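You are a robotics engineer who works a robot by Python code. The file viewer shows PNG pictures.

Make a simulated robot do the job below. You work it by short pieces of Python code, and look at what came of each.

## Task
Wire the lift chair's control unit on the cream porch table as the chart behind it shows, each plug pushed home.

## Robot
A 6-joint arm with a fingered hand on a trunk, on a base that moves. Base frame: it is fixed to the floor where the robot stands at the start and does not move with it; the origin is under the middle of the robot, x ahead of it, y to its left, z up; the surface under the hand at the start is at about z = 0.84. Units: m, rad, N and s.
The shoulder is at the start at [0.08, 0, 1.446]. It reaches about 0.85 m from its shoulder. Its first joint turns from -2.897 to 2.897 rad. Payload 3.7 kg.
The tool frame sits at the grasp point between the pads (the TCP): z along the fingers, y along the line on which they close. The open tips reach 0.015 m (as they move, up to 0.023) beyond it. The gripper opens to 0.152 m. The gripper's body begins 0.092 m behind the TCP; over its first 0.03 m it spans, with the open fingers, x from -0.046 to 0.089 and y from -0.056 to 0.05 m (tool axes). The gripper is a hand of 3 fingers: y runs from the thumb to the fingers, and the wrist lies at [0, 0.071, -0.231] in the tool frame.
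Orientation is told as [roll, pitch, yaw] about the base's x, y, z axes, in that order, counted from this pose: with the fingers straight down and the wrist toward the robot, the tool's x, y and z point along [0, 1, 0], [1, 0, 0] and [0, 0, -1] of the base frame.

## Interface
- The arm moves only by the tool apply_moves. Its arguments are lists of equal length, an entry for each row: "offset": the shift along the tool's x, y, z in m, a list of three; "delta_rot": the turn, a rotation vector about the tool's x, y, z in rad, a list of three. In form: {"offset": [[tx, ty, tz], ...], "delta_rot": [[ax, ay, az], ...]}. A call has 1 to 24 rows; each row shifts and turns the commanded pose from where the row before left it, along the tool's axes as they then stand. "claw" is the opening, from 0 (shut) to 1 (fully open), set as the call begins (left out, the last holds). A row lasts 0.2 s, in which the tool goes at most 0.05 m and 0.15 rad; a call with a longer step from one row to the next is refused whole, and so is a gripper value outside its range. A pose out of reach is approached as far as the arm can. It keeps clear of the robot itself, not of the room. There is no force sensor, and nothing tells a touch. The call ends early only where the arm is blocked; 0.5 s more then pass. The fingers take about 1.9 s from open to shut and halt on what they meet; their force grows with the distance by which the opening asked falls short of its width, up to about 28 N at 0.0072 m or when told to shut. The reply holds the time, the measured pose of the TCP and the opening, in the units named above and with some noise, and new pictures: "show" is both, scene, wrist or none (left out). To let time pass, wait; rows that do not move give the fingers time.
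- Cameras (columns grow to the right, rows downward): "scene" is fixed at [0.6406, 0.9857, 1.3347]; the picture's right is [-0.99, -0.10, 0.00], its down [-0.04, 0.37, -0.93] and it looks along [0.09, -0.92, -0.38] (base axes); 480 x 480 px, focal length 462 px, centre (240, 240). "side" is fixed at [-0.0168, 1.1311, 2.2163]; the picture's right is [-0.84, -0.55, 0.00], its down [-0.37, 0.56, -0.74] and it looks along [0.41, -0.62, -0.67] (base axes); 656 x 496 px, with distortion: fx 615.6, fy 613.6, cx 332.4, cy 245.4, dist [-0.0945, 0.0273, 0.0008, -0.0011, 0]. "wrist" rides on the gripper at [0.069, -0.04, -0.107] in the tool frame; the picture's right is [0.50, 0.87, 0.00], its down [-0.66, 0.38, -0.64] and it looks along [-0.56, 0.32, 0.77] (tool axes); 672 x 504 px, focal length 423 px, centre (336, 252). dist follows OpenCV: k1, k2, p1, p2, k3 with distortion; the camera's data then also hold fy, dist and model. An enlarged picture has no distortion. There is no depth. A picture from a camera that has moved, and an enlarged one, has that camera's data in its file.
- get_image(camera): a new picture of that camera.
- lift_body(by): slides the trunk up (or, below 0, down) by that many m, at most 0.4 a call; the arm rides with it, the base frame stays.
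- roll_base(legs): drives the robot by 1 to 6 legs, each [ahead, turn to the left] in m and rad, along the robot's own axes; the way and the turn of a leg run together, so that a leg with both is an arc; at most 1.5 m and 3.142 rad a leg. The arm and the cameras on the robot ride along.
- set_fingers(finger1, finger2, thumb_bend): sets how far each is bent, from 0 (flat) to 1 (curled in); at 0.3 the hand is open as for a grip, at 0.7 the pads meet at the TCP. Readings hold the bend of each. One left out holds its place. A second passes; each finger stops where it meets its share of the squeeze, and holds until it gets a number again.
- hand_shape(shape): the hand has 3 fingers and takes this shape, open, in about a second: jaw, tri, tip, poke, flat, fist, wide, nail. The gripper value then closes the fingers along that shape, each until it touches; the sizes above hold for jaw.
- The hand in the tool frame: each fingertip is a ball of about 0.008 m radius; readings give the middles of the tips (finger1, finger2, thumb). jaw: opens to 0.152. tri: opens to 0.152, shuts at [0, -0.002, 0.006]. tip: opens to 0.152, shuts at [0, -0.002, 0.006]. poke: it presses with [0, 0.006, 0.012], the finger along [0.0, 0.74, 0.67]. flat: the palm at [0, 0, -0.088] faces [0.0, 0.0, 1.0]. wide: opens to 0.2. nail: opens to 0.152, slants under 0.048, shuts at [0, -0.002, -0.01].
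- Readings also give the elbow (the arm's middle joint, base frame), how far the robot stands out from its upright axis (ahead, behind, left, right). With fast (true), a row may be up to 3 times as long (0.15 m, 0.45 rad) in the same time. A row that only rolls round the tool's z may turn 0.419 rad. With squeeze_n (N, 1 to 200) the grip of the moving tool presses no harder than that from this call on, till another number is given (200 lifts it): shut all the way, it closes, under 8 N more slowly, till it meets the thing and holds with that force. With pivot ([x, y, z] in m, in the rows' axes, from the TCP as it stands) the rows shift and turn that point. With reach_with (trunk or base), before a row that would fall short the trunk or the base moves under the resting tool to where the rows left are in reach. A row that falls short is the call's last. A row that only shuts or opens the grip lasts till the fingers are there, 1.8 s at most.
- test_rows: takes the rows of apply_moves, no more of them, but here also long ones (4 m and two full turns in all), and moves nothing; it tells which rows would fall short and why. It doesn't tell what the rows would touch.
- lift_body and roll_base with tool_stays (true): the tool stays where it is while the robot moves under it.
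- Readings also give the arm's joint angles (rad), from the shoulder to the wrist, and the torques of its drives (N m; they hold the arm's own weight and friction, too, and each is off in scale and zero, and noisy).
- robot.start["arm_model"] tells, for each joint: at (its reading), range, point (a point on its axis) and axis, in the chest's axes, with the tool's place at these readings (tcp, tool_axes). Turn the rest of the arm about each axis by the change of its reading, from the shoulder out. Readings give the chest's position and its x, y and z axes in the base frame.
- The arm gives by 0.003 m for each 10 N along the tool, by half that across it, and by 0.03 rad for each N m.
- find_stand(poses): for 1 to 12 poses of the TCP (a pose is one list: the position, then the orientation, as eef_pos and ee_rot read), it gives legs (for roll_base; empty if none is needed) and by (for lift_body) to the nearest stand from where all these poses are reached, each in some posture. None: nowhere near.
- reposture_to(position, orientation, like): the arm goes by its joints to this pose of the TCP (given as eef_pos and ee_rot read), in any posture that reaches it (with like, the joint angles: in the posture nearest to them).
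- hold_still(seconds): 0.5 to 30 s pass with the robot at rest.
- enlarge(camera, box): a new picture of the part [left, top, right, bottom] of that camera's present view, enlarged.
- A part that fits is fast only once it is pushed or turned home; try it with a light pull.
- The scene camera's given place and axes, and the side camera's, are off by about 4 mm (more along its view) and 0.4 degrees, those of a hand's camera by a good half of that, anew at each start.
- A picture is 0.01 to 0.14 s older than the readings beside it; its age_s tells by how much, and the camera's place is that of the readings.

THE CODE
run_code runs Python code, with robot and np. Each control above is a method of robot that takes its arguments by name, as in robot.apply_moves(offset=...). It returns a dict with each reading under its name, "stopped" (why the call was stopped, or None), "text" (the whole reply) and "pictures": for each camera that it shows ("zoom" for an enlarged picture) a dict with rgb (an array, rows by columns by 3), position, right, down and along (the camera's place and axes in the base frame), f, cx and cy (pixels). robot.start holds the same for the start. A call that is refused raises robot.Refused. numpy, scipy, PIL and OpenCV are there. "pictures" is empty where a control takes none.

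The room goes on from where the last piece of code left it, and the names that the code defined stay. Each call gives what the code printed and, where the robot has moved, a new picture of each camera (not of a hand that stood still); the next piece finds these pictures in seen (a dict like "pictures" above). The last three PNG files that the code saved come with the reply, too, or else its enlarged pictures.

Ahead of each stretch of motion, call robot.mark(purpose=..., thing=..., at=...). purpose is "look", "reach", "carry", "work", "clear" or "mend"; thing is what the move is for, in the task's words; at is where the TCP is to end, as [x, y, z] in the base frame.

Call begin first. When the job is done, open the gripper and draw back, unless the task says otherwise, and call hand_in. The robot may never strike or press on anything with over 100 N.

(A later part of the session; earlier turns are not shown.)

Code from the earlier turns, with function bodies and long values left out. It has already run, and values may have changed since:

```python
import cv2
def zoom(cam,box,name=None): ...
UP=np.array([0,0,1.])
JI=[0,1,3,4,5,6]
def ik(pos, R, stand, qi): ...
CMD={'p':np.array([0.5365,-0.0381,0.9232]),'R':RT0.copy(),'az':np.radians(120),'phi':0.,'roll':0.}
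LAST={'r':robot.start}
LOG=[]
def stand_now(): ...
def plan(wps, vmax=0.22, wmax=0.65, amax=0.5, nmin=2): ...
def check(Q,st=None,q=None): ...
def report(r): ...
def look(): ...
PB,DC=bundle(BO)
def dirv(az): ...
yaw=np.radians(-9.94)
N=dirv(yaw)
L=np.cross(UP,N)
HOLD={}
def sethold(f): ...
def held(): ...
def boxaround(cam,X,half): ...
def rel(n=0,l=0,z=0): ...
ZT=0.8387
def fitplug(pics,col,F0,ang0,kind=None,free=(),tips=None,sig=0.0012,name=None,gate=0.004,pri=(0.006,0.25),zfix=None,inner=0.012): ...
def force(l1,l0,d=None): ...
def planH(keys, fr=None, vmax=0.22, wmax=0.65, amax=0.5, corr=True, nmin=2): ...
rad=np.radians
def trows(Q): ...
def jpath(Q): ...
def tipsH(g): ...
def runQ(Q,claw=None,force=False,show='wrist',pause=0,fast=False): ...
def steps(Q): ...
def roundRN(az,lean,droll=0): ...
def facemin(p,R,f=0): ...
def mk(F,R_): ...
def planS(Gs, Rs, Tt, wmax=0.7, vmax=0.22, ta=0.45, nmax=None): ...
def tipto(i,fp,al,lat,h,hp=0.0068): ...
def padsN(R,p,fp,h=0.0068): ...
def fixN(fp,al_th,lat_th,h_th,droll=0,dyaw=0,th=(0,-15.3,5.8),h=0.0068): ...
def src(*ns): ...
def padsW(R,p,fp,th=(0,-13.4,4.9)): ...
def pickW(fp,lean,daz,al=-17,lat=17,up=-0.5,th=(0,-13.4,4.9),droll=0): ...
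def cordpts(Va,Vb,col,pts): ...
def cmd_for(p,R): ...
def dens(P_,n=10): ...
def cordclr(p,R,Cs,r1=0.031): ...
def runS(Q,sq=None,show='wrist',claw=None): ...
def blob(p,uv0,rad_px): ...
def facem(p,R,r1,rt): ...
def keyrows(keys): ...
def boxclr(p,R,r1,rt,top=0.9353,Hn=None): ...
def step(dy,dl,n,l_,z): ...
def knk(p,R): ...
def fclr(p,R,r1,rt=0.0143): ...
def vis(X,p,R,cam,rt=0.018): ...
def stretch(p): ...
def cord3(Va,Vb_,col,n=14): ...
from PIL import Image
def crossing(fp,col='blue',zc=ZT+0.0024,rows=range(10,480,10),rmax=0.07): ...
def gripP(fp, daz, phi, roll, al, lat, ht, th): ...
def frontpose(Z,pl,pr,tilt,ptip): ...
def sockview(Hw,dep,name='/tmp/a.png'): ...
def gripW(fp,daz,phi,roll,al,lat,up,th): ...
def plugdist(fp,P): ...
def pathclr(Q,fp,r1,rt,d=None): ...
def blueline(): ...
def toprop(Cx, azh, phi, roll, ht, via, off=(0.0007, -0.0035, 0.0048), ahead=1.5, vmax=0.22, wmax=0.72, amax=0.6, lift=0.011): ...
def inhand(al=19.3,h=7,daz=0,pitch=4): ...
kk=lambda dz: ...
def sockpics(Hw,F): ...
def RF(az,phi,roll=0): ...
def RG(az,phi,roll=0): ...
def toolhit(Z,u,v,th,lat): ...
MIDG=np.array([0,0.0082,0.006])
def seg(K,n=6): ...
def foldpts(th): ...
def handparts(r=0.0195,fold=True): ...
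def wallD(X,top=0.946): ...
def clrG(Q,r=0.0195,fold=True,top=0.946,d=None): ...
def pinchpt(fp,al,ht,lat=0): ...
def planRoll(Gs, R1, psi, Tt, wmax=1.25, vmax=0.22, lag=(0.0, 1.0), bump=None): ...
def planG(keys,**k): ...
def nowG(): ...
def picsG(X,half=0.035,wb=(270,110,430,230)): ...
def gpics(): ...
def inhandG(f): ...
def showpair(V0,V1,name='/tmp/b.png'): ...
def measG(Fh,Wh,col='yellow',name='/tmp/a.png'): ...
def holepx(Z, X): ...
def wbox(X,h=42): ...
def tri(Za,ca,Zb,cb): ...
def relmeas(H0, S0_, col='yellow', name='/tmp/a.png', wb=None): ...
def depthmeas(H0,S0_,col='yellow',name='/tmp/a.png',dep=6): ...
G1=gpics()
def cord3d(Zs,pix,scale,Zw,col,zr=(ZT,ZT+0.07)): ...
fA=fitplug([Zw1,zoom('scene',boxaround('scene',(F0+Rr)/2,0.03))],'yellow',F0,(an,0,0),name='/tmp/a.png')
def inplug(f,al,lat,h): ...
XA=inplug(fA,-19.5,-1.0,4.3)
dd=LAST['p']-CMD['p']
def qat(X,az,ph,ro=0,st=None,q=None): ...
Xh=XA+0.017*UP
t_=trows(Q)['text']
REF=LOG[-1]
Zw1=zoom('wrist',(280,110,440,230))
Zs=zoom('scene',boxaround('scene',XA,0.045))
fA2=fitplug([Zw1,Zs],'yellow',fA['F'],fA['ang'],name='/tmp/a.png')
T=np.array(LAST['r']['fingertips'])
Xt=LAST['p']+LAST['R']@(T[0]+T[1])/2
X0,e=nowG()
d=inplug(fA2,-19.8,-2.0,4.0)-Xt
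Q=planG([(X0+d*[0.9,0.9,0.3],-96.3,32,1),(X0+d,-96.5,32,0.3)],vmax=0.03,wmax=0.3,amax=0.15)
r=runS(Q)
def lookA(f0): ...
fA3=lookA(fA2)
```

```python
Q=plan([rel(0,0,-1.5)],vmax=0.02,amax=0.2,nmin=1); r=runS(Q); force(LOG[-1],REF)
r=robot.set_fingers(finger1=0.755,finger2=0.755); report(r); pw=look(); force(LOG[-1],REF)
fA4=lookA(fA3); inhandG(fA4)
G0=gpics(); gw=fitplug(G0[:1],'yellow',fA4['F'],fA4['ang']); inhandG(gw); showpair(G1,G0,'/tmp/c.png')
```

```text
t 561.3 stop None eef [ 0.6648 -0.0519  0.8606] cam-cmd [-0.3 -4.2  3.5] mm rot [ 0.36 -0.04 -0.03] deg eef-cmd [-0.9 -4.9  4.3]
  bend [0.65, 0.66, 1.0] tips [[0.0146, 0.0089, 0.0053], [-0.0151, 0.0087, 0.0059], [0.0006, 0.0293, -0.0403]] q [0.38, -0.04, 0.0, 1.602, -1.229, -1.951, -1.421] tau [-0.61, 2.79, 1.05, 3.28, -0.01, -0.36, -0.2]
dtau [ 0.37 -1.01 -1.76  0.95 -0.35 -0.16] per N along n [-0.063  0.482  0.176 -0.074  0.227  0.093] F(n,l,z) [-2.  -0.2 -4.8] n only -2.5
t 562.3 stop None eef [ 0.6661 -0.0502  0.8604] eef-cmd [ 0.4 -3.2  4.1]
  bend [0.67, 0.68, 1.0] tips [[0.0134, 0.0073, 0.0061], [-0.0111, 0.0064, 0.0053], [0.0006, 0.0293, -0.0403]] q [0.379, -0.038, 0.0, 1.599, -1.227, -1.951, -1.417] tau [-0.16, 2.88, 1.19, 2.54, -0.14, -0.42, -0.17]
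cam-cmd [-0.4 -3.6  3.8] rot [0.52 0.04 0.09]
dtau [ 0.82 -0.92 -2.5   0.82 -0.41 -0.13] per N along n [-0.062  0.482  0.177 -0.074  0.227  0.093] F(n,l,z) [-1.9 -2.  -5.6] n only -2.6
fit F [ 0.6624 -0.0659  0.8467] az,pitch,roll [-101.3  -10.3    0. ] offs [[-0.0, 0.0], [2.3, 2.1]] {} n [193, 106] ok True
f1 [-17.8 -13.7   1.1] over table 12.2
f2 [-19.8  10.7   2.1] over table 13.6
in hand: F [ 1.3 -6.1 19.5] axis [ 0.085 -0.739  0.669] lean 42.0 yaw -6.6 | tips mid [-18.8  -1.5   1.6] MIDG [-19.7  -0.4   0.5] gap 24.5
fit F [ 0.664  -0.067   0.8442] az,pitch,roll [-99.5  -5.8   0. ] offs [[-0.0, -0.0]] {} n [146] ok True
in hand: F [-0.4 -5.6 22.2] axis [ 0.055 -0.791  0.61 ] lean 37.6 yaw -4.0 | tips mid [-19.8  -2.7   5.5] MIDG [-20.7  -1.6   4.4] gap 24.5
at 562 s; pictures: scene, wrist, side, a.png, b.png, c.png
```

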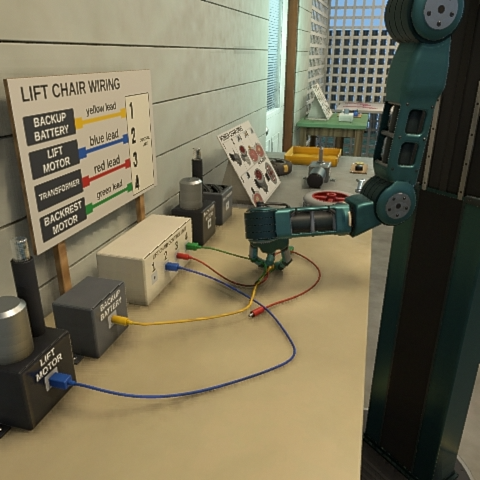

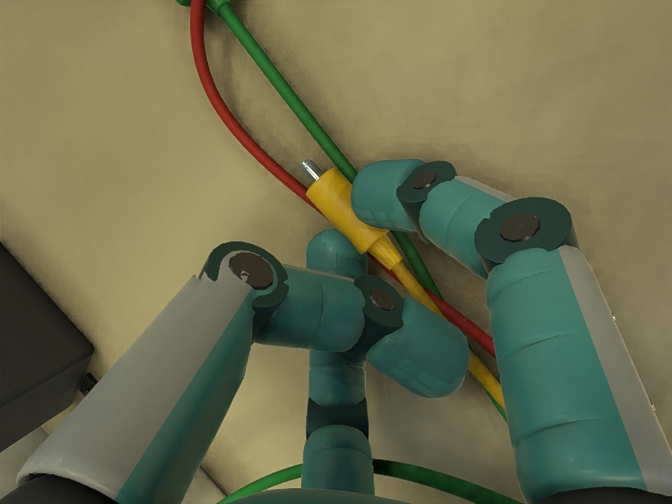

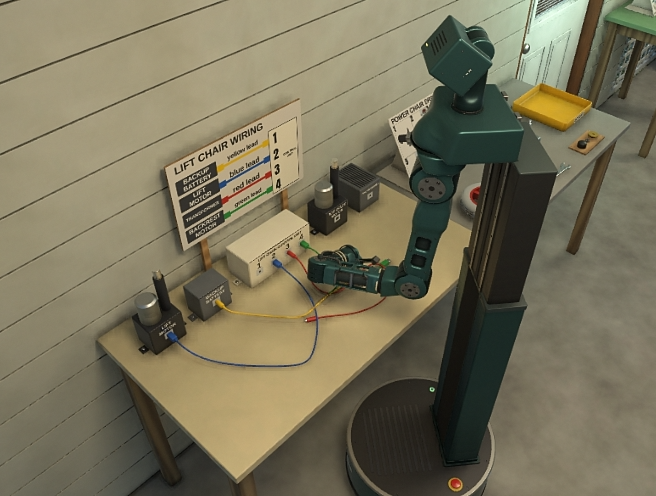

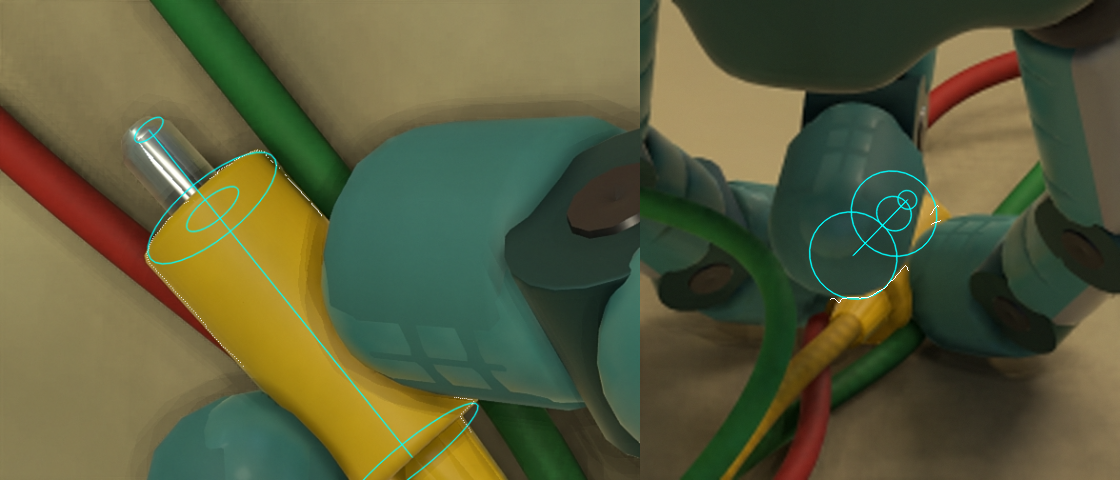

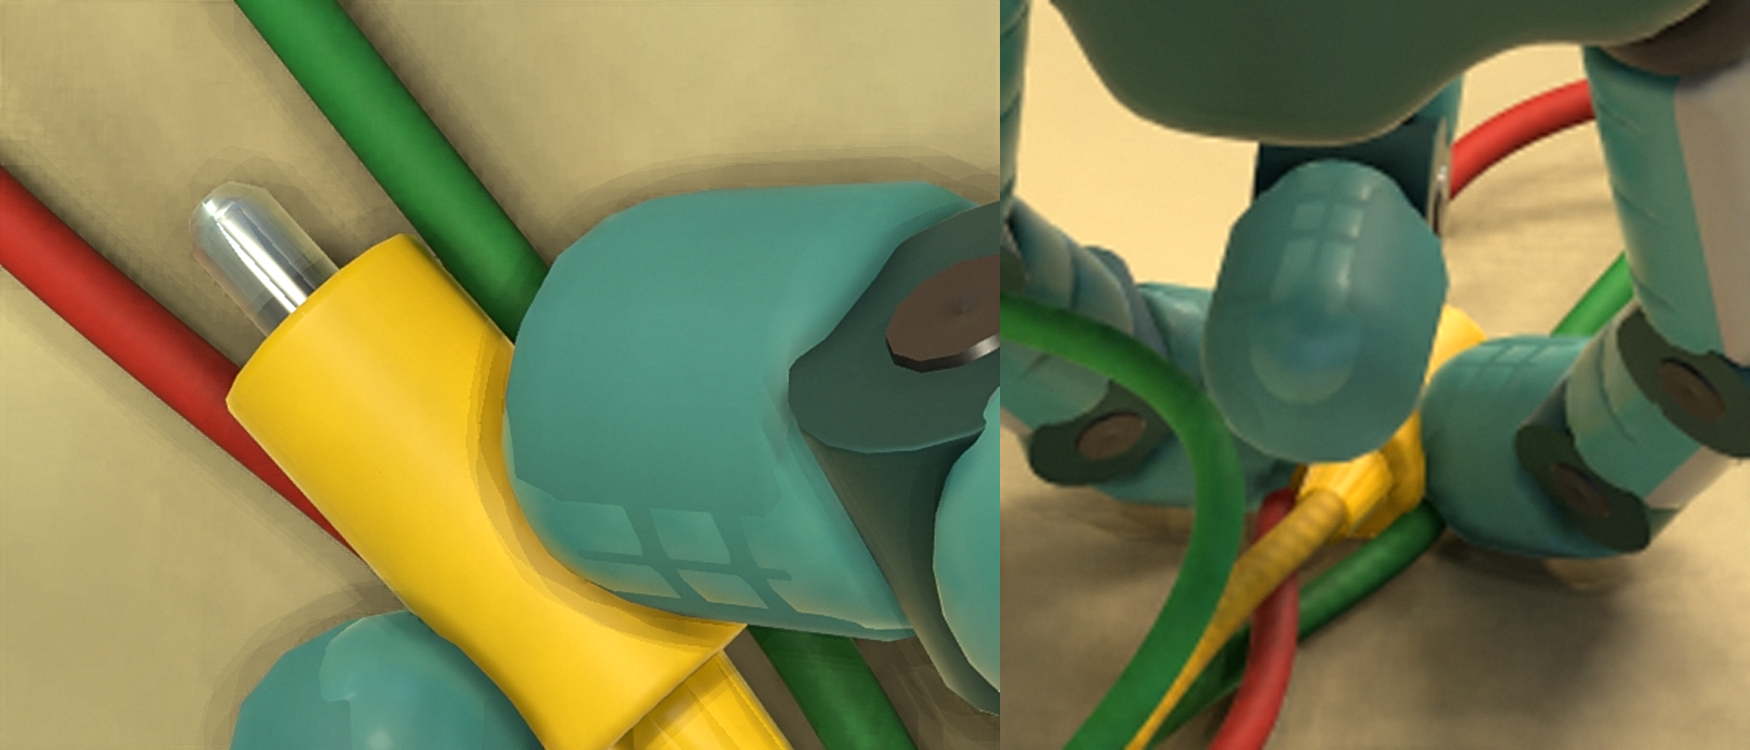

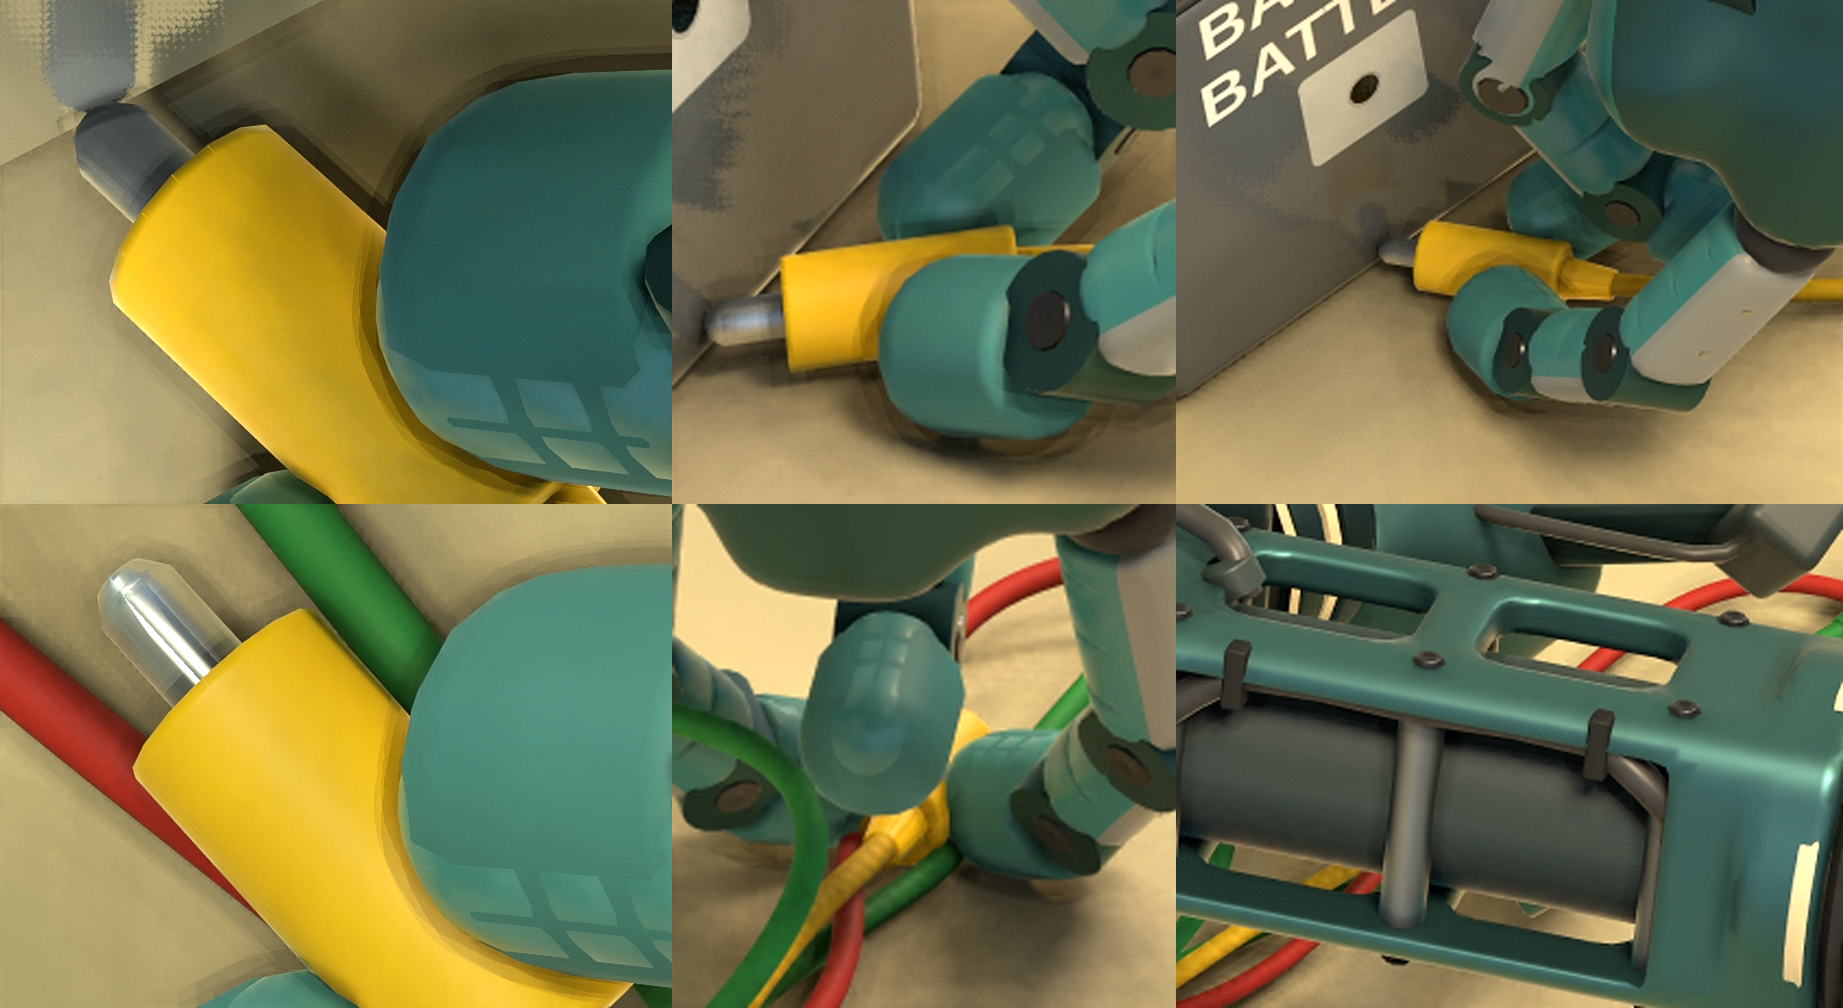

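```python
robot.mark(purpose='carry',thing='yellow plug to socket 1',at=(PB['s1']-0.035*N+0.016*UP).round(4).tolist())
X0=CMD['p']+CMD['R']@MIDG
Q=planG([(X0+np.array([-0.001,0,0.009]),-95,32,0.3),(X0+np.array([-0.010,0.003,0.022]),-90,32,0.3)],corr=False,vmax=0.1,wmax=0.5,amax=0.5); print(len(Q),check(Q))
Fh=LAST['R'].T@(gw['F']-LAST['p']); Wh=LAST['R'].T@gw['W']
r=runS(Q)
G1a=gpics(); F0=LAST['p']+LAST['R']@Fh; ax=LAST['R']@Wh[:,0]; an=(np.arctan2(ax[1],ax[0]),np.arcsin(ax[2]),0)
gw1=fitplug(G1a[:1],'yellow',F0,an,name='/tmp/a.png'); Fh,Wh=inhandG(gw1); showpair(G0,G1a)
```

```text
3 {'n': 3, 'margin': 0.06, 'err': 0.0, 'jump': 0.1, 'q': array([ 0.33, -0.11,  1.75, -1.26, -1.91, -1.52])}
t 563.3 stop None eef [ 0.6558 -0.0482  0.8797] cam-cmd [ 0.4 -3.8  2.4] mm rot [ 0.2   0.38 -0.16] deg eef-cmd [-0.3 -4.1  1.4]
  bend [0.67, 0.68, 1.0] tips [[0.0121, 0.0073, 0.0055], [-0.0111, 0.0064, 0.0053], [0.0, 0.0302, -0.0413]] q [0.335, -0.122, 0.0, 1.765, -1.26, -1.915, -1.532] tau [-0.08, 2.91, 0.89, 4.79, -1.05, -0.21, 0.08]
fit F [ 0.6573 -0.0644  0.8642] az,pitch,roll [-92.7  -5.9   0. ] offs [[0.0, -0.0]] {} n [137] ok True
in hand: F [-0.8 -5.3 22.6] axis [ 0.047 -0.791  0.611] lean 37.6 yaw -3.4 | tips mid [-20.1  -2.2   6.2] MIDG [-20.8  -1.7   4.9] gap 23.2
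at 563 s; pictures: scene, wrist, side, a.png, b.png
```

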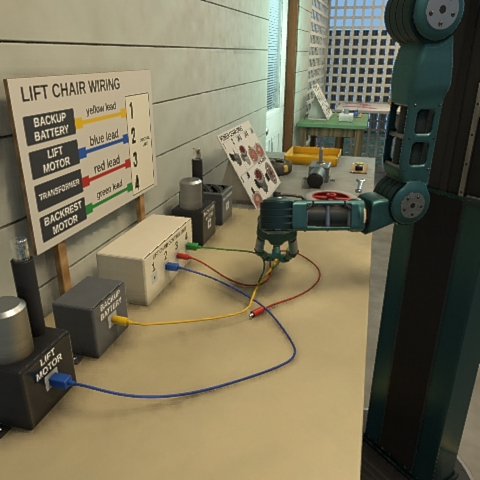

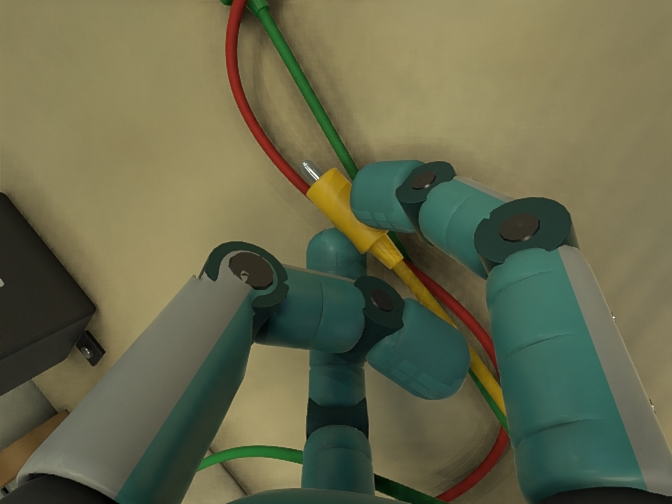

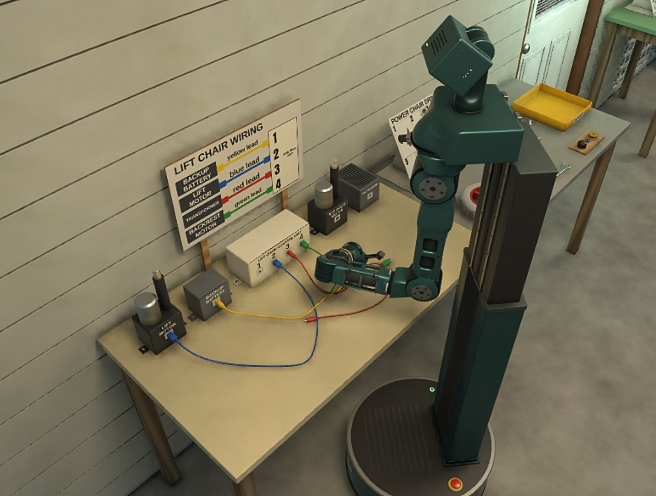

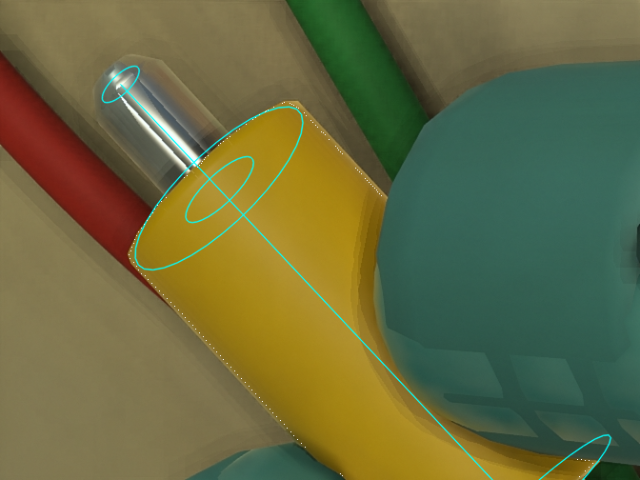

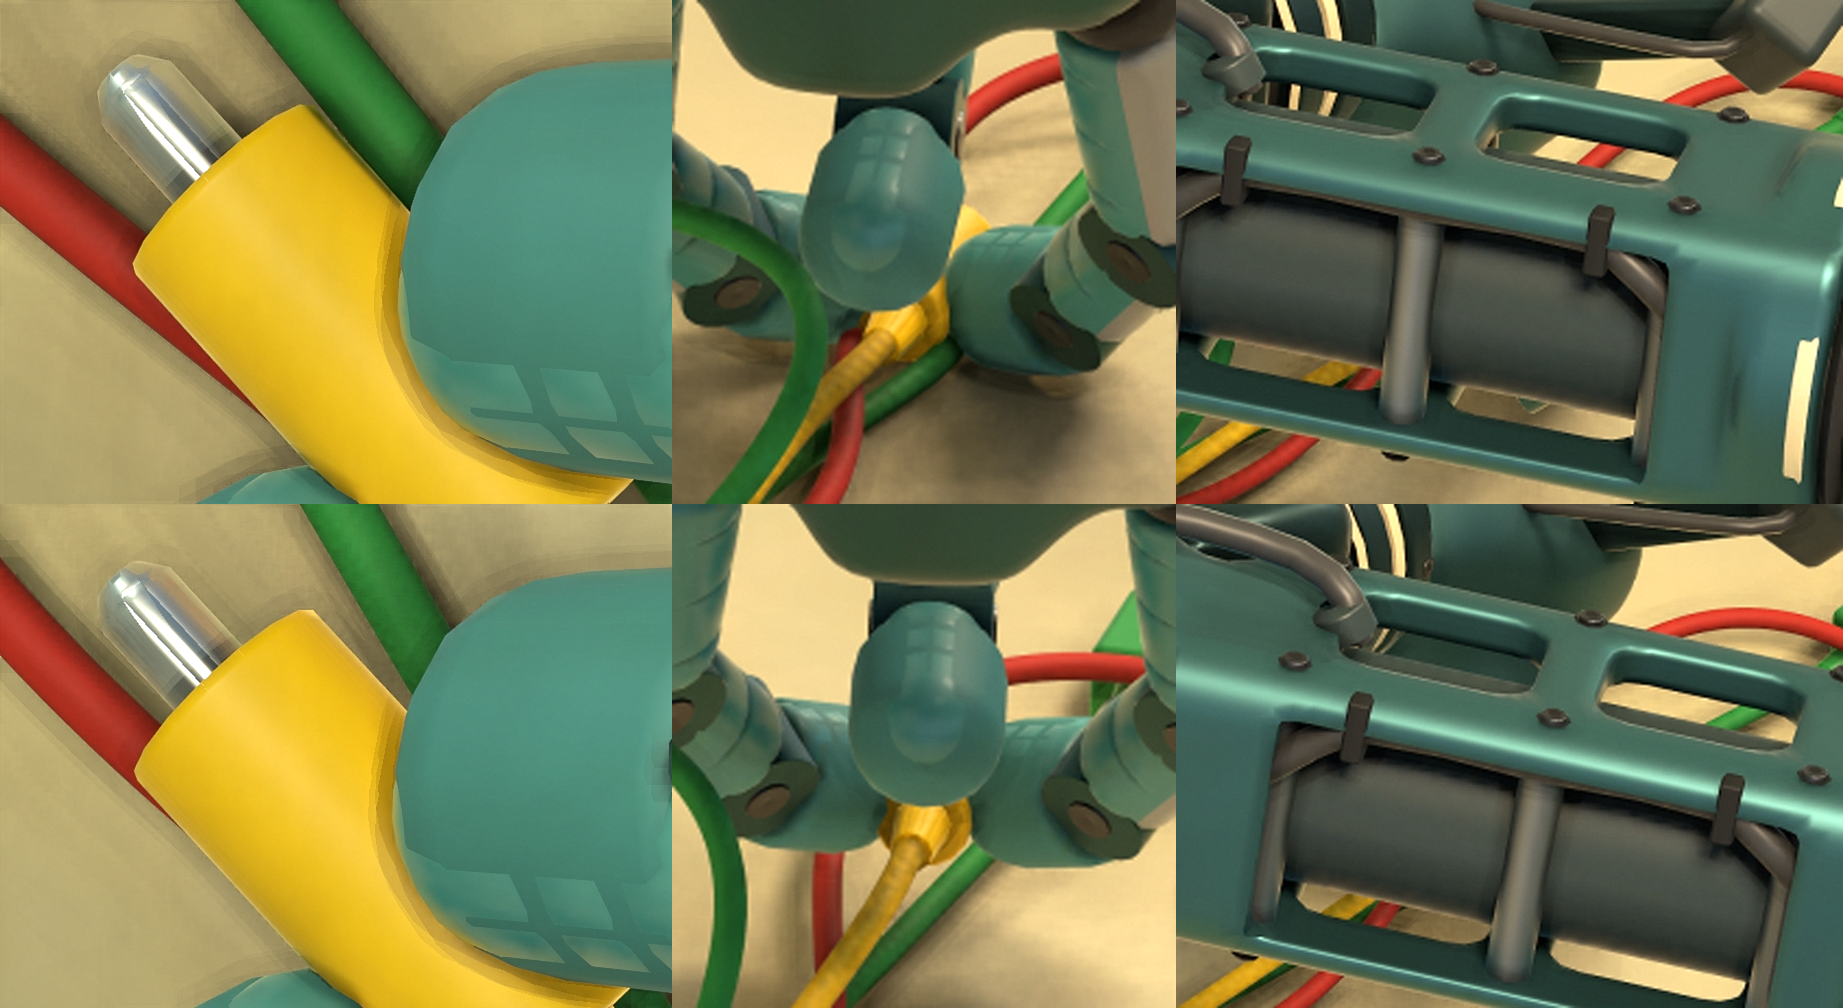

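```python
sethold(gw1); HOLD['F']=np.array([-0.0007,-0.0058,0.0218]); H1=PB['s1']+np.array([-0.0008,0.0024,0.0018]); F0,an=held(); T0_=F0+dirv(an[0])*0.0094; print(T0_,np.degrees(an))
roll0=an[2]
keys=[(np.array([0.652,-0.050,0.903]),rad(-80),rad(-6),roll0),(np.array([0.685,0.02,0.928]),rad(-58),rad(-5),roll0*0.7),(np.array([0.77,0.10,0.925]),rad(-34),rad(-3),roll0*0.4),(H1-0.05*N+0.008*UP-0.003*L,rad(-13),rad(-2),0),(H1-0.008*N,yaw,rad(-1.5),0)]
Q=planH(keys,vmax=0.21,wmax=0.72,amax=0.5)
print(len(Q),check(Q),steps(Q)); clrG(Q,r=0.014); J=jpath(Q); print(J[:,1].round(2),J[:,4].round(2),J[:,5].round(2)); t_=trows(Q)['text']; print(t_[:60])
```

```text
[ 0.6568 -0.0738  0.8652] [-92.7084  -5.8707   0.    ]
13 {'n': 13, 'margin': 0.096, 'err': 0.0, 'jump': 0.24, 'q': array([ 0.27, -0.02,  1.68, -1.01, -0.62, -2.1 ])} (np.float64(0.0397), np.float64(0.143))
f wall min 26 (row 12) end 26 | table min 31 end 46
th wall min 25 (row 12) end 25 | table min 66 end 80
body wall min 74 (row 12) end 74 | table min 98 end 105
cam wall min 82 (row 12) end 82 | table min 150 end 164
wr wall min 73 (row 12) end 73 | table min 105 end 115
[-0.14 -0.19 -0.24 -0.25 -0.25 -0.23 -0.2  -0.17 -0.16 -0.14 -0.09 -0.04
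 -0.02] [-1.91 -1.9  -1.88 -1.86 -1.82 -1.73 -1.6  -1.44 -1.24 -1.01 -0.77 -0.65
 -0.62] [-1.55 -1.64 -1.7  -1.75 -1.79 -1.81 -1.84 -1.87 -1.92 -1.97 -2.04 -2.09
 -2.1 ]
every row is in reach
fingertips at the last pose, as now be
at 563 s; pictures: scene, wrist, side
```

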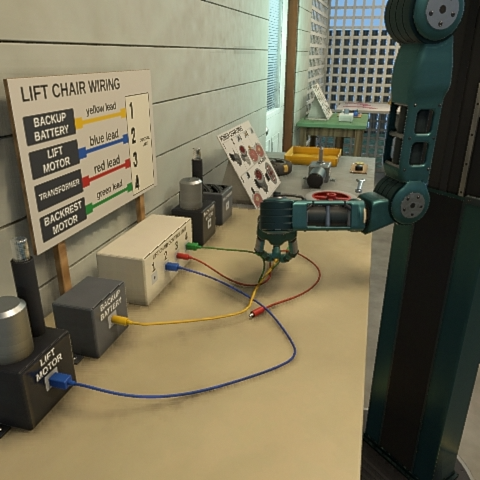

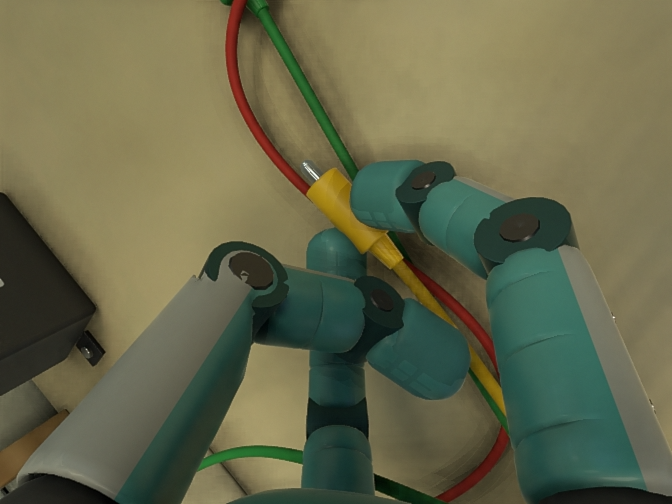

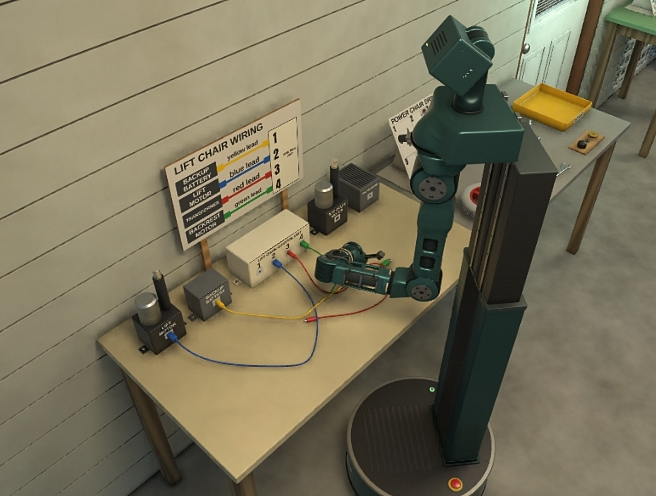

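```python
r=runQ(Q); REF=LOG[-1]
V2,g2=relmeas(H1,PB['s1']); G2=gpics(); showpair(G1a,G2)
```

```text
t 566.4 stop None eef [0.8713 0.1372 0.9046] cam-cmd [ 0.6 -3.1  3.3] mm rot [-0.    0.35 -0.07] deg eef-cmd [-0.9 -3.   2.9]
  bend [0.67, 0.68, 1.0] tips [[0.0121, 0.0073, 0.0055], [-0.0111, 0.0064, 0.0053], [0.0, 0.0302, -0.0413]] q [0.269, -0.026, 0.0, 1.7, -0.99, -0.632, -2.122] tau [0.26, 5.82, 0.9, 7.0, -0.56, 0.59, 0.07]
fit F [0.8899 0.1342 0.8928] az,pitch,roll [-14.   6.   0.] offs [[0.0, -0.0], [0.0, -0.4], [-1.1, 0.7]] {} n [192, 228, 153] ok True
in hand: F [ 0.7 -6.8 20.2] axis [ 0.119 -0.858  0.501] lean 30.0 yaw -7.9 | tips mid [-19.1  -2.1   5.9] MIDG [-20.1  -1.7   4.7] gap 23.2
hole [0.9067 0.133  0.8898] px [233.8 152.6] [103.3 226.1] tip-hole (n,l,z) [-7.3 -2.2  3.6] yaw off -4.0 pitch 6.0
at 566 s; pictures: scene, wrist, side, a.png, b.png
```

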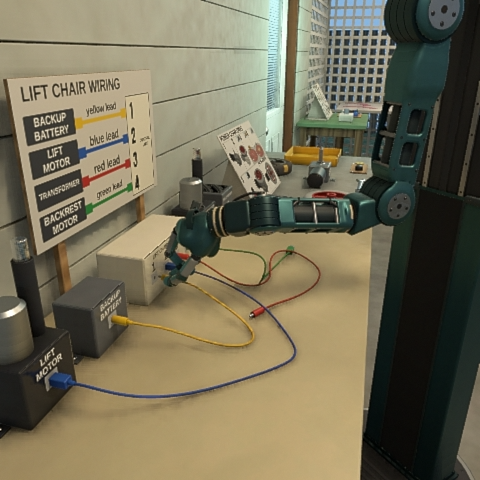

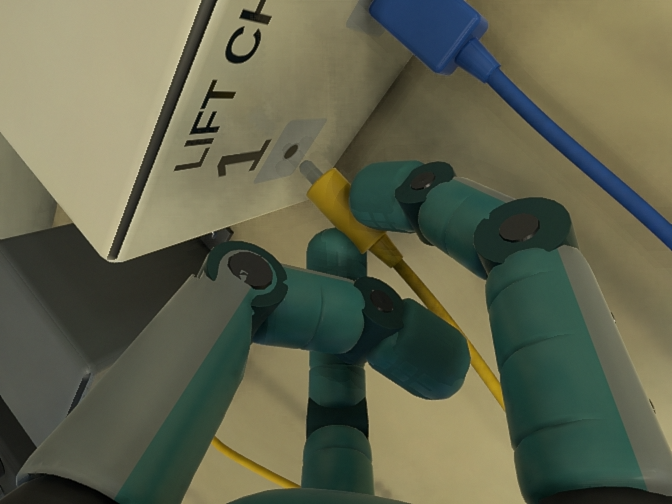

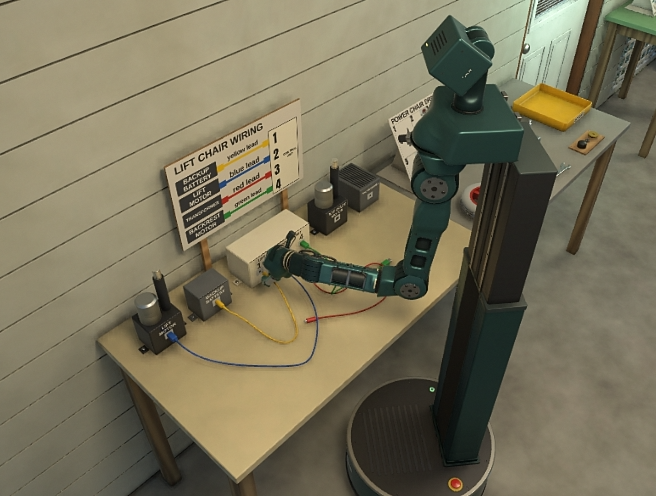

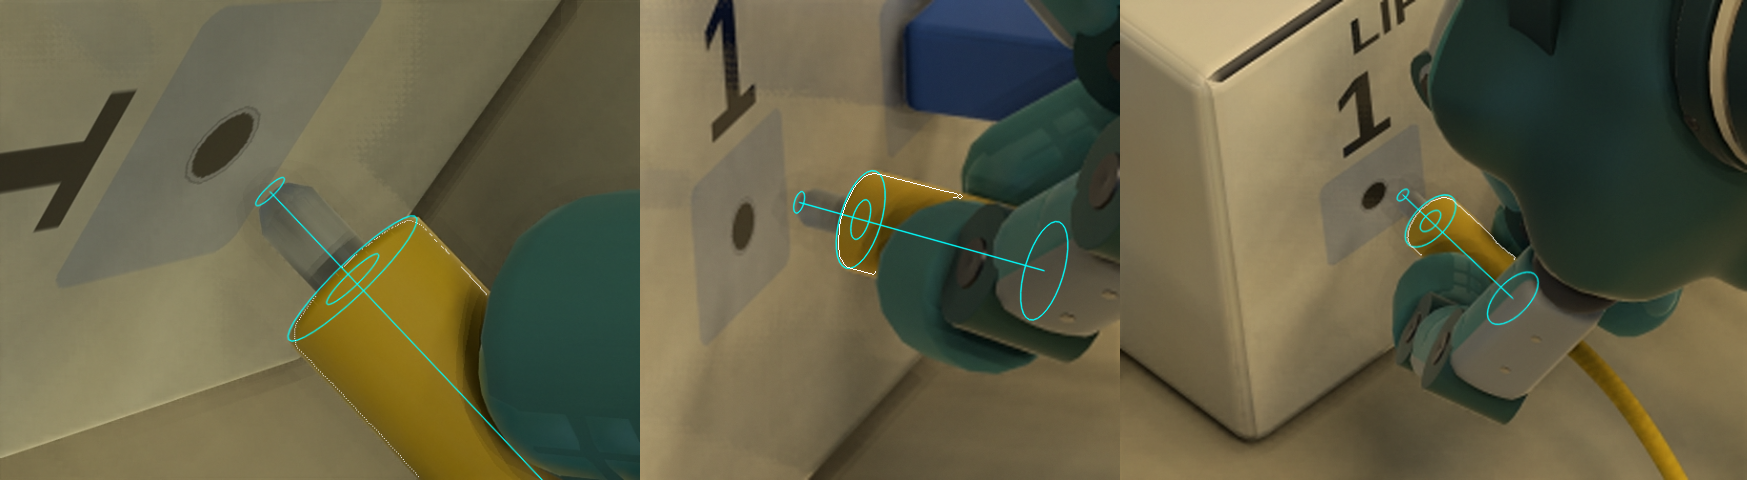

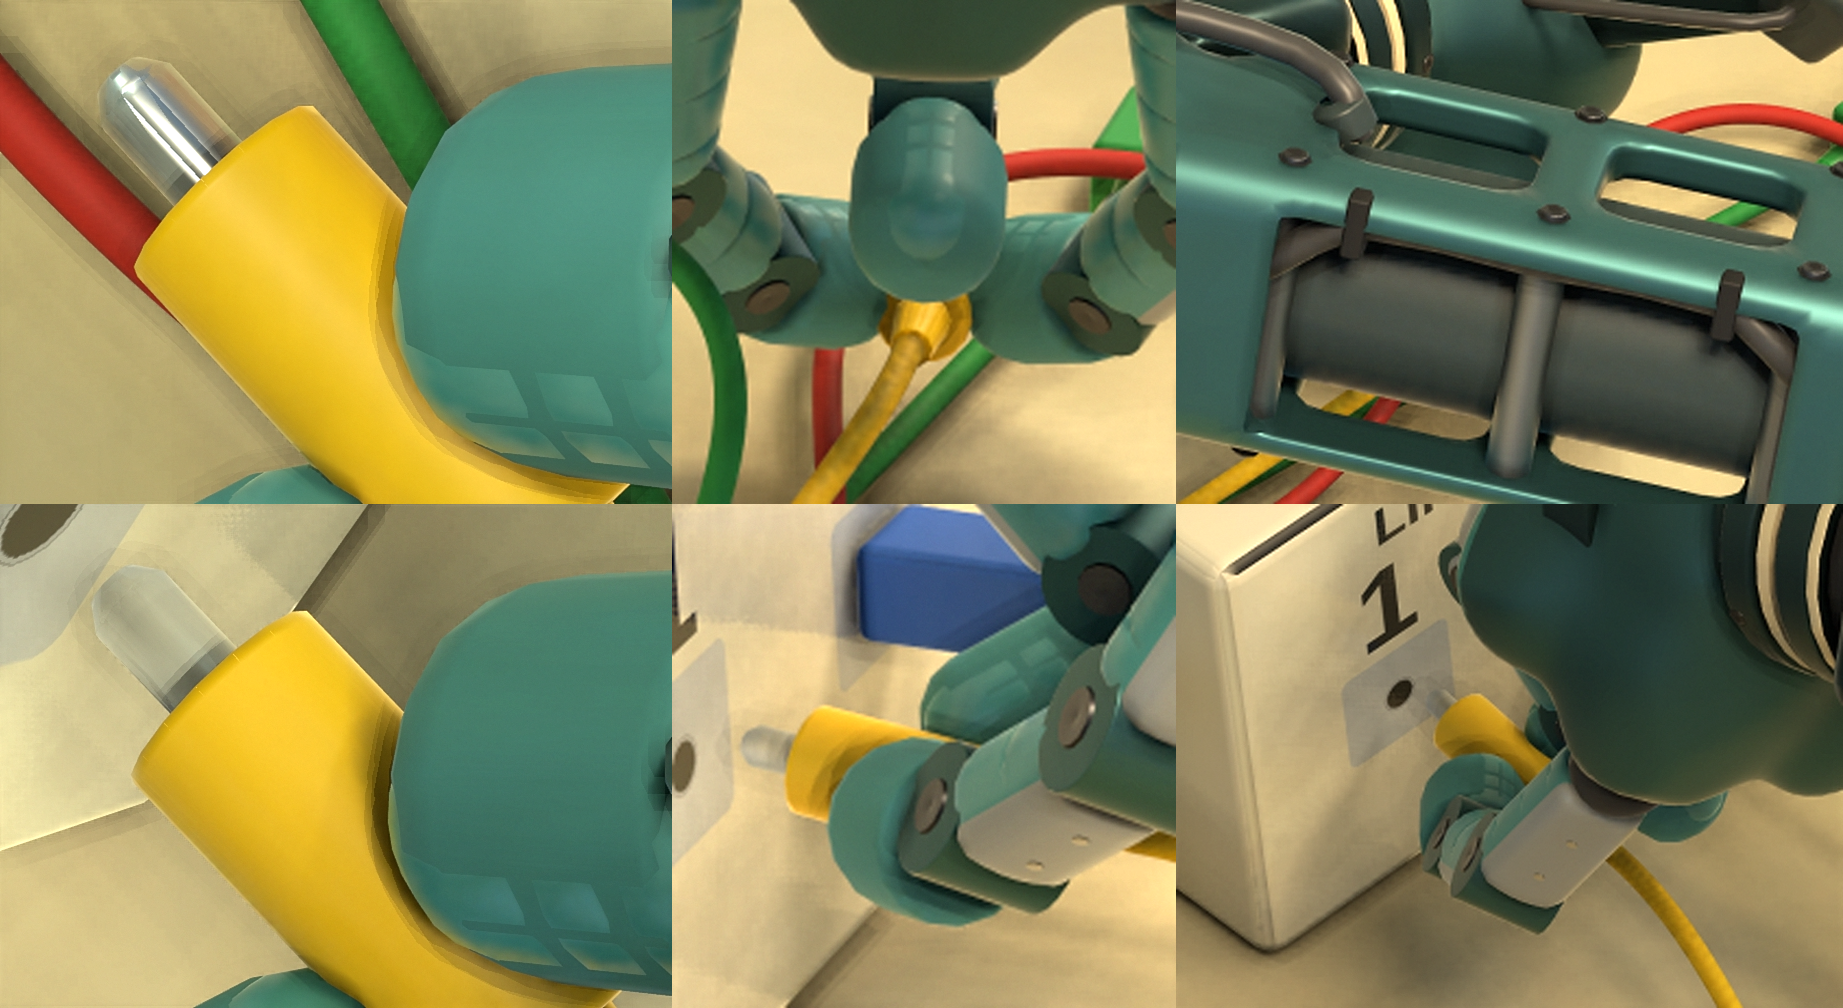

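```python
robot.mark(purpose='work',thing='yellow plug into socket 1',at=(CMD['p']+0.014*N).round(4).tolist())
sethold(g2); H2=g2['hole']
Q=planH([(H2-0.005*N,yaw-rad(0.5),rad(-0.3),0),(H2-0.002*N,yaw,rad(-0.8),0)],vmax=0.025,wmax=0.3,amax=0.15); print(len(Q),check(Q)); clrG(Q,r=0.014)
r=runS(Q); REF=LOG[-1]
V3,g3=relmeas(H2,PB['s1'])
```

```text
4 {'n': 4, 'margin': 0.522, 'err': 0.0, 'jump': 0.15, 'q': array([ 0.35,  0.03,  1.71, -0.62, -0.63, -2.48])}
f wall min 19 (row 3) end 19 | table min 47 end 47
th wall min 13 (row 3) end 13 | table min 81 end 83
body wall min 64 (row 3) end 64 | table min 109 end 117
cam wall min 69 (row 3) end 69 | table min 165 end 166
wr wall min 61 (row 3) end 61 | table min 117 end 124
t 567.5 stop None eef [0.8797 0.1346 0.903 ] cam-cmd [ 0.1 -5.2  2.8] mm rot [ 0.14  0.16 -0.  ] deg eef-cmd [ 0.8 -4.8  1.9]
  bend [0.67, 0.68, 1.0] tips [[0.0121, 0.0073, 0.0055], [-0.0111, 0.0064, 0.0053], [0.0, 0.0302, -0.0413]] q [0.358, 0.016, 0.0, 1.73, -0.6, -0.639, -2.498] tau [0.07, 7.51, 0.81, 6.12, -0.51, 0.86, 0.13]
fit F [0.895  0.1328 0.8901] az,pitch,roll [-9.  1. -0.] offs [[0.0, -0.0], [0.5, -0.5], [-0.8, 0.7]] {} n [148, 210, 147] ok True
in hand: F [ 0.6 -7.  20. ] axis [ 0.104 -0.873  0.476] lean 28.5 yaw -6.8 | tips mid [-19.1  -1.9   6.1] MIDG [-20.   -1.5   4.9] gap 23.2
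hole [0.9063 0.1327 0.8895] px [250.2 168.3] [119.3 226. ] tip-hole (n,l,z) [-1.6 -1.4  0.2] yaw off 0.9 pitch 1.0
at 567 s; pictures: scene, wrist, side, a.png
```

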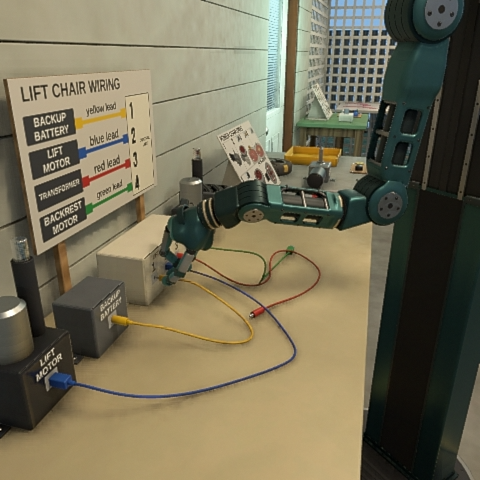

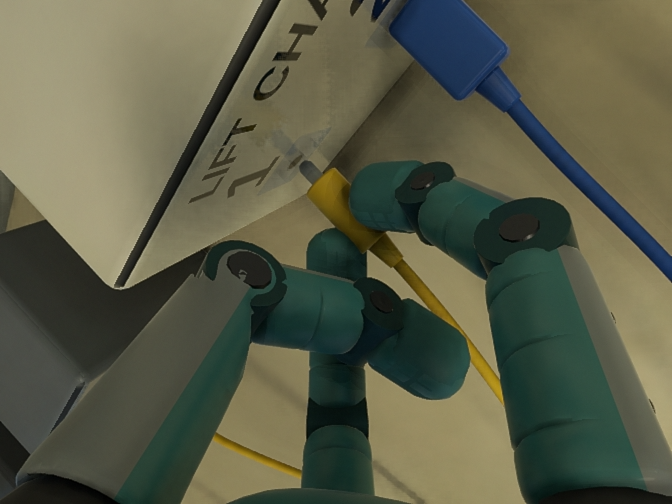

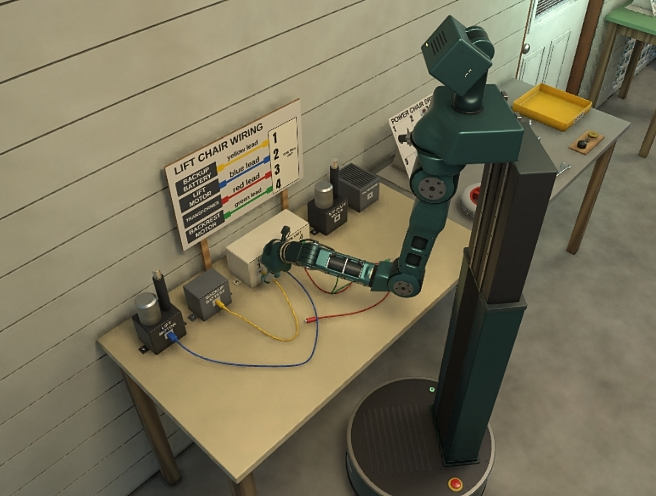

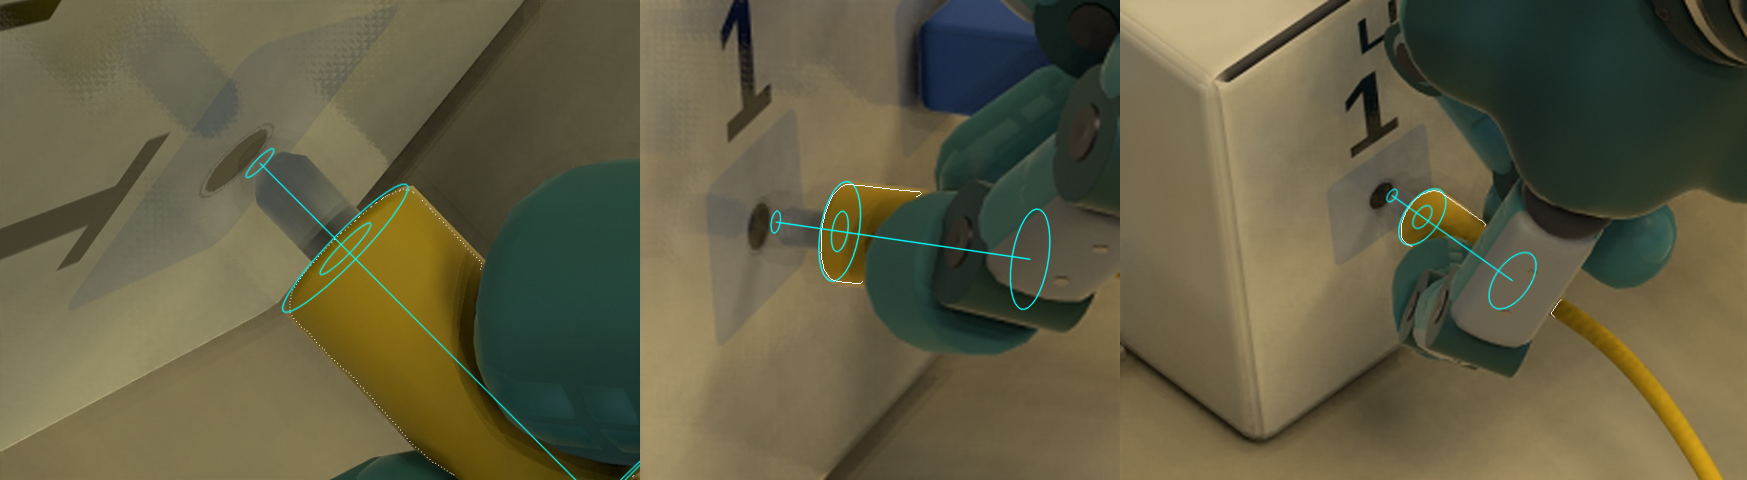

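```python
H3=g3['hole']; k=lambda *a:np.r_[rel(*a)[0],rel(*a)[1:]]
Q=np.array([k(0.2,1.5,-0.1),k(1.8,1.7,-0.2),k(4.5,1.7,-0.3),k(7.5,1.6,-0.4),k(10,1.5,-0.5)])
r=runS(Q); force(LOG[-1],REF)
V4,g4=depthmeas(H3,PB['s1'],dep=4.3)
```

```text
t 568.8 stop None eef [0.8852 0.1377 0.9019] cam-cmd [-3.6 -5.3  2.6] mm rot [ 0.05  0.46 -0.02] deg eef-cmd [-3.9 -1.4  1.3]
  bend [0.67, 0.68, 1.0] tips [[0.0121, 0.0073, 0.0055], [-0.0111, 0.0064, 0.0053], [0.0, 0.0302, -0.0413]] q [0.365, 0.042, 0.0, 1.698, -0.592, -0.635, -2.505] tau [-0.11, 10.16, 1.04, 6.48, -0.83, 1.31, 0.06]
dtau [-0.18  2.65  0.36 -0.32  0.45 -0.07] per N along n [ 0.162  0.441  0.141 -0.08   0.122 -0.013] F(n,l,z) [3.8 0.1 0.1] n only 3.9
fit F [0.9009 0.1326 0.8894] az,pitch,roll [-9.9  1.6 -0. ] offs [[-0.0, -0.0], [1.0, -0.3], [0.1, 1.0]] {} n [163, 221, 143] ok True
in hand: F [ 0.5 -6.7 19.6] axis [ 0.118 -0.879  0.462] lean 27.5 yaw -7.7 | tips mid [-18.5  -2.3   6.3] MIDG [-19.4  -1.9   5.1] gap 23.2
F-hole wrist [-5.1 -0.7 -0.6] scene [-6.7  2.4  1.3] yaw off 0.1 pitch 1.6
at 569 s; pictures: scene, wrist, side, a.png, b.png
```

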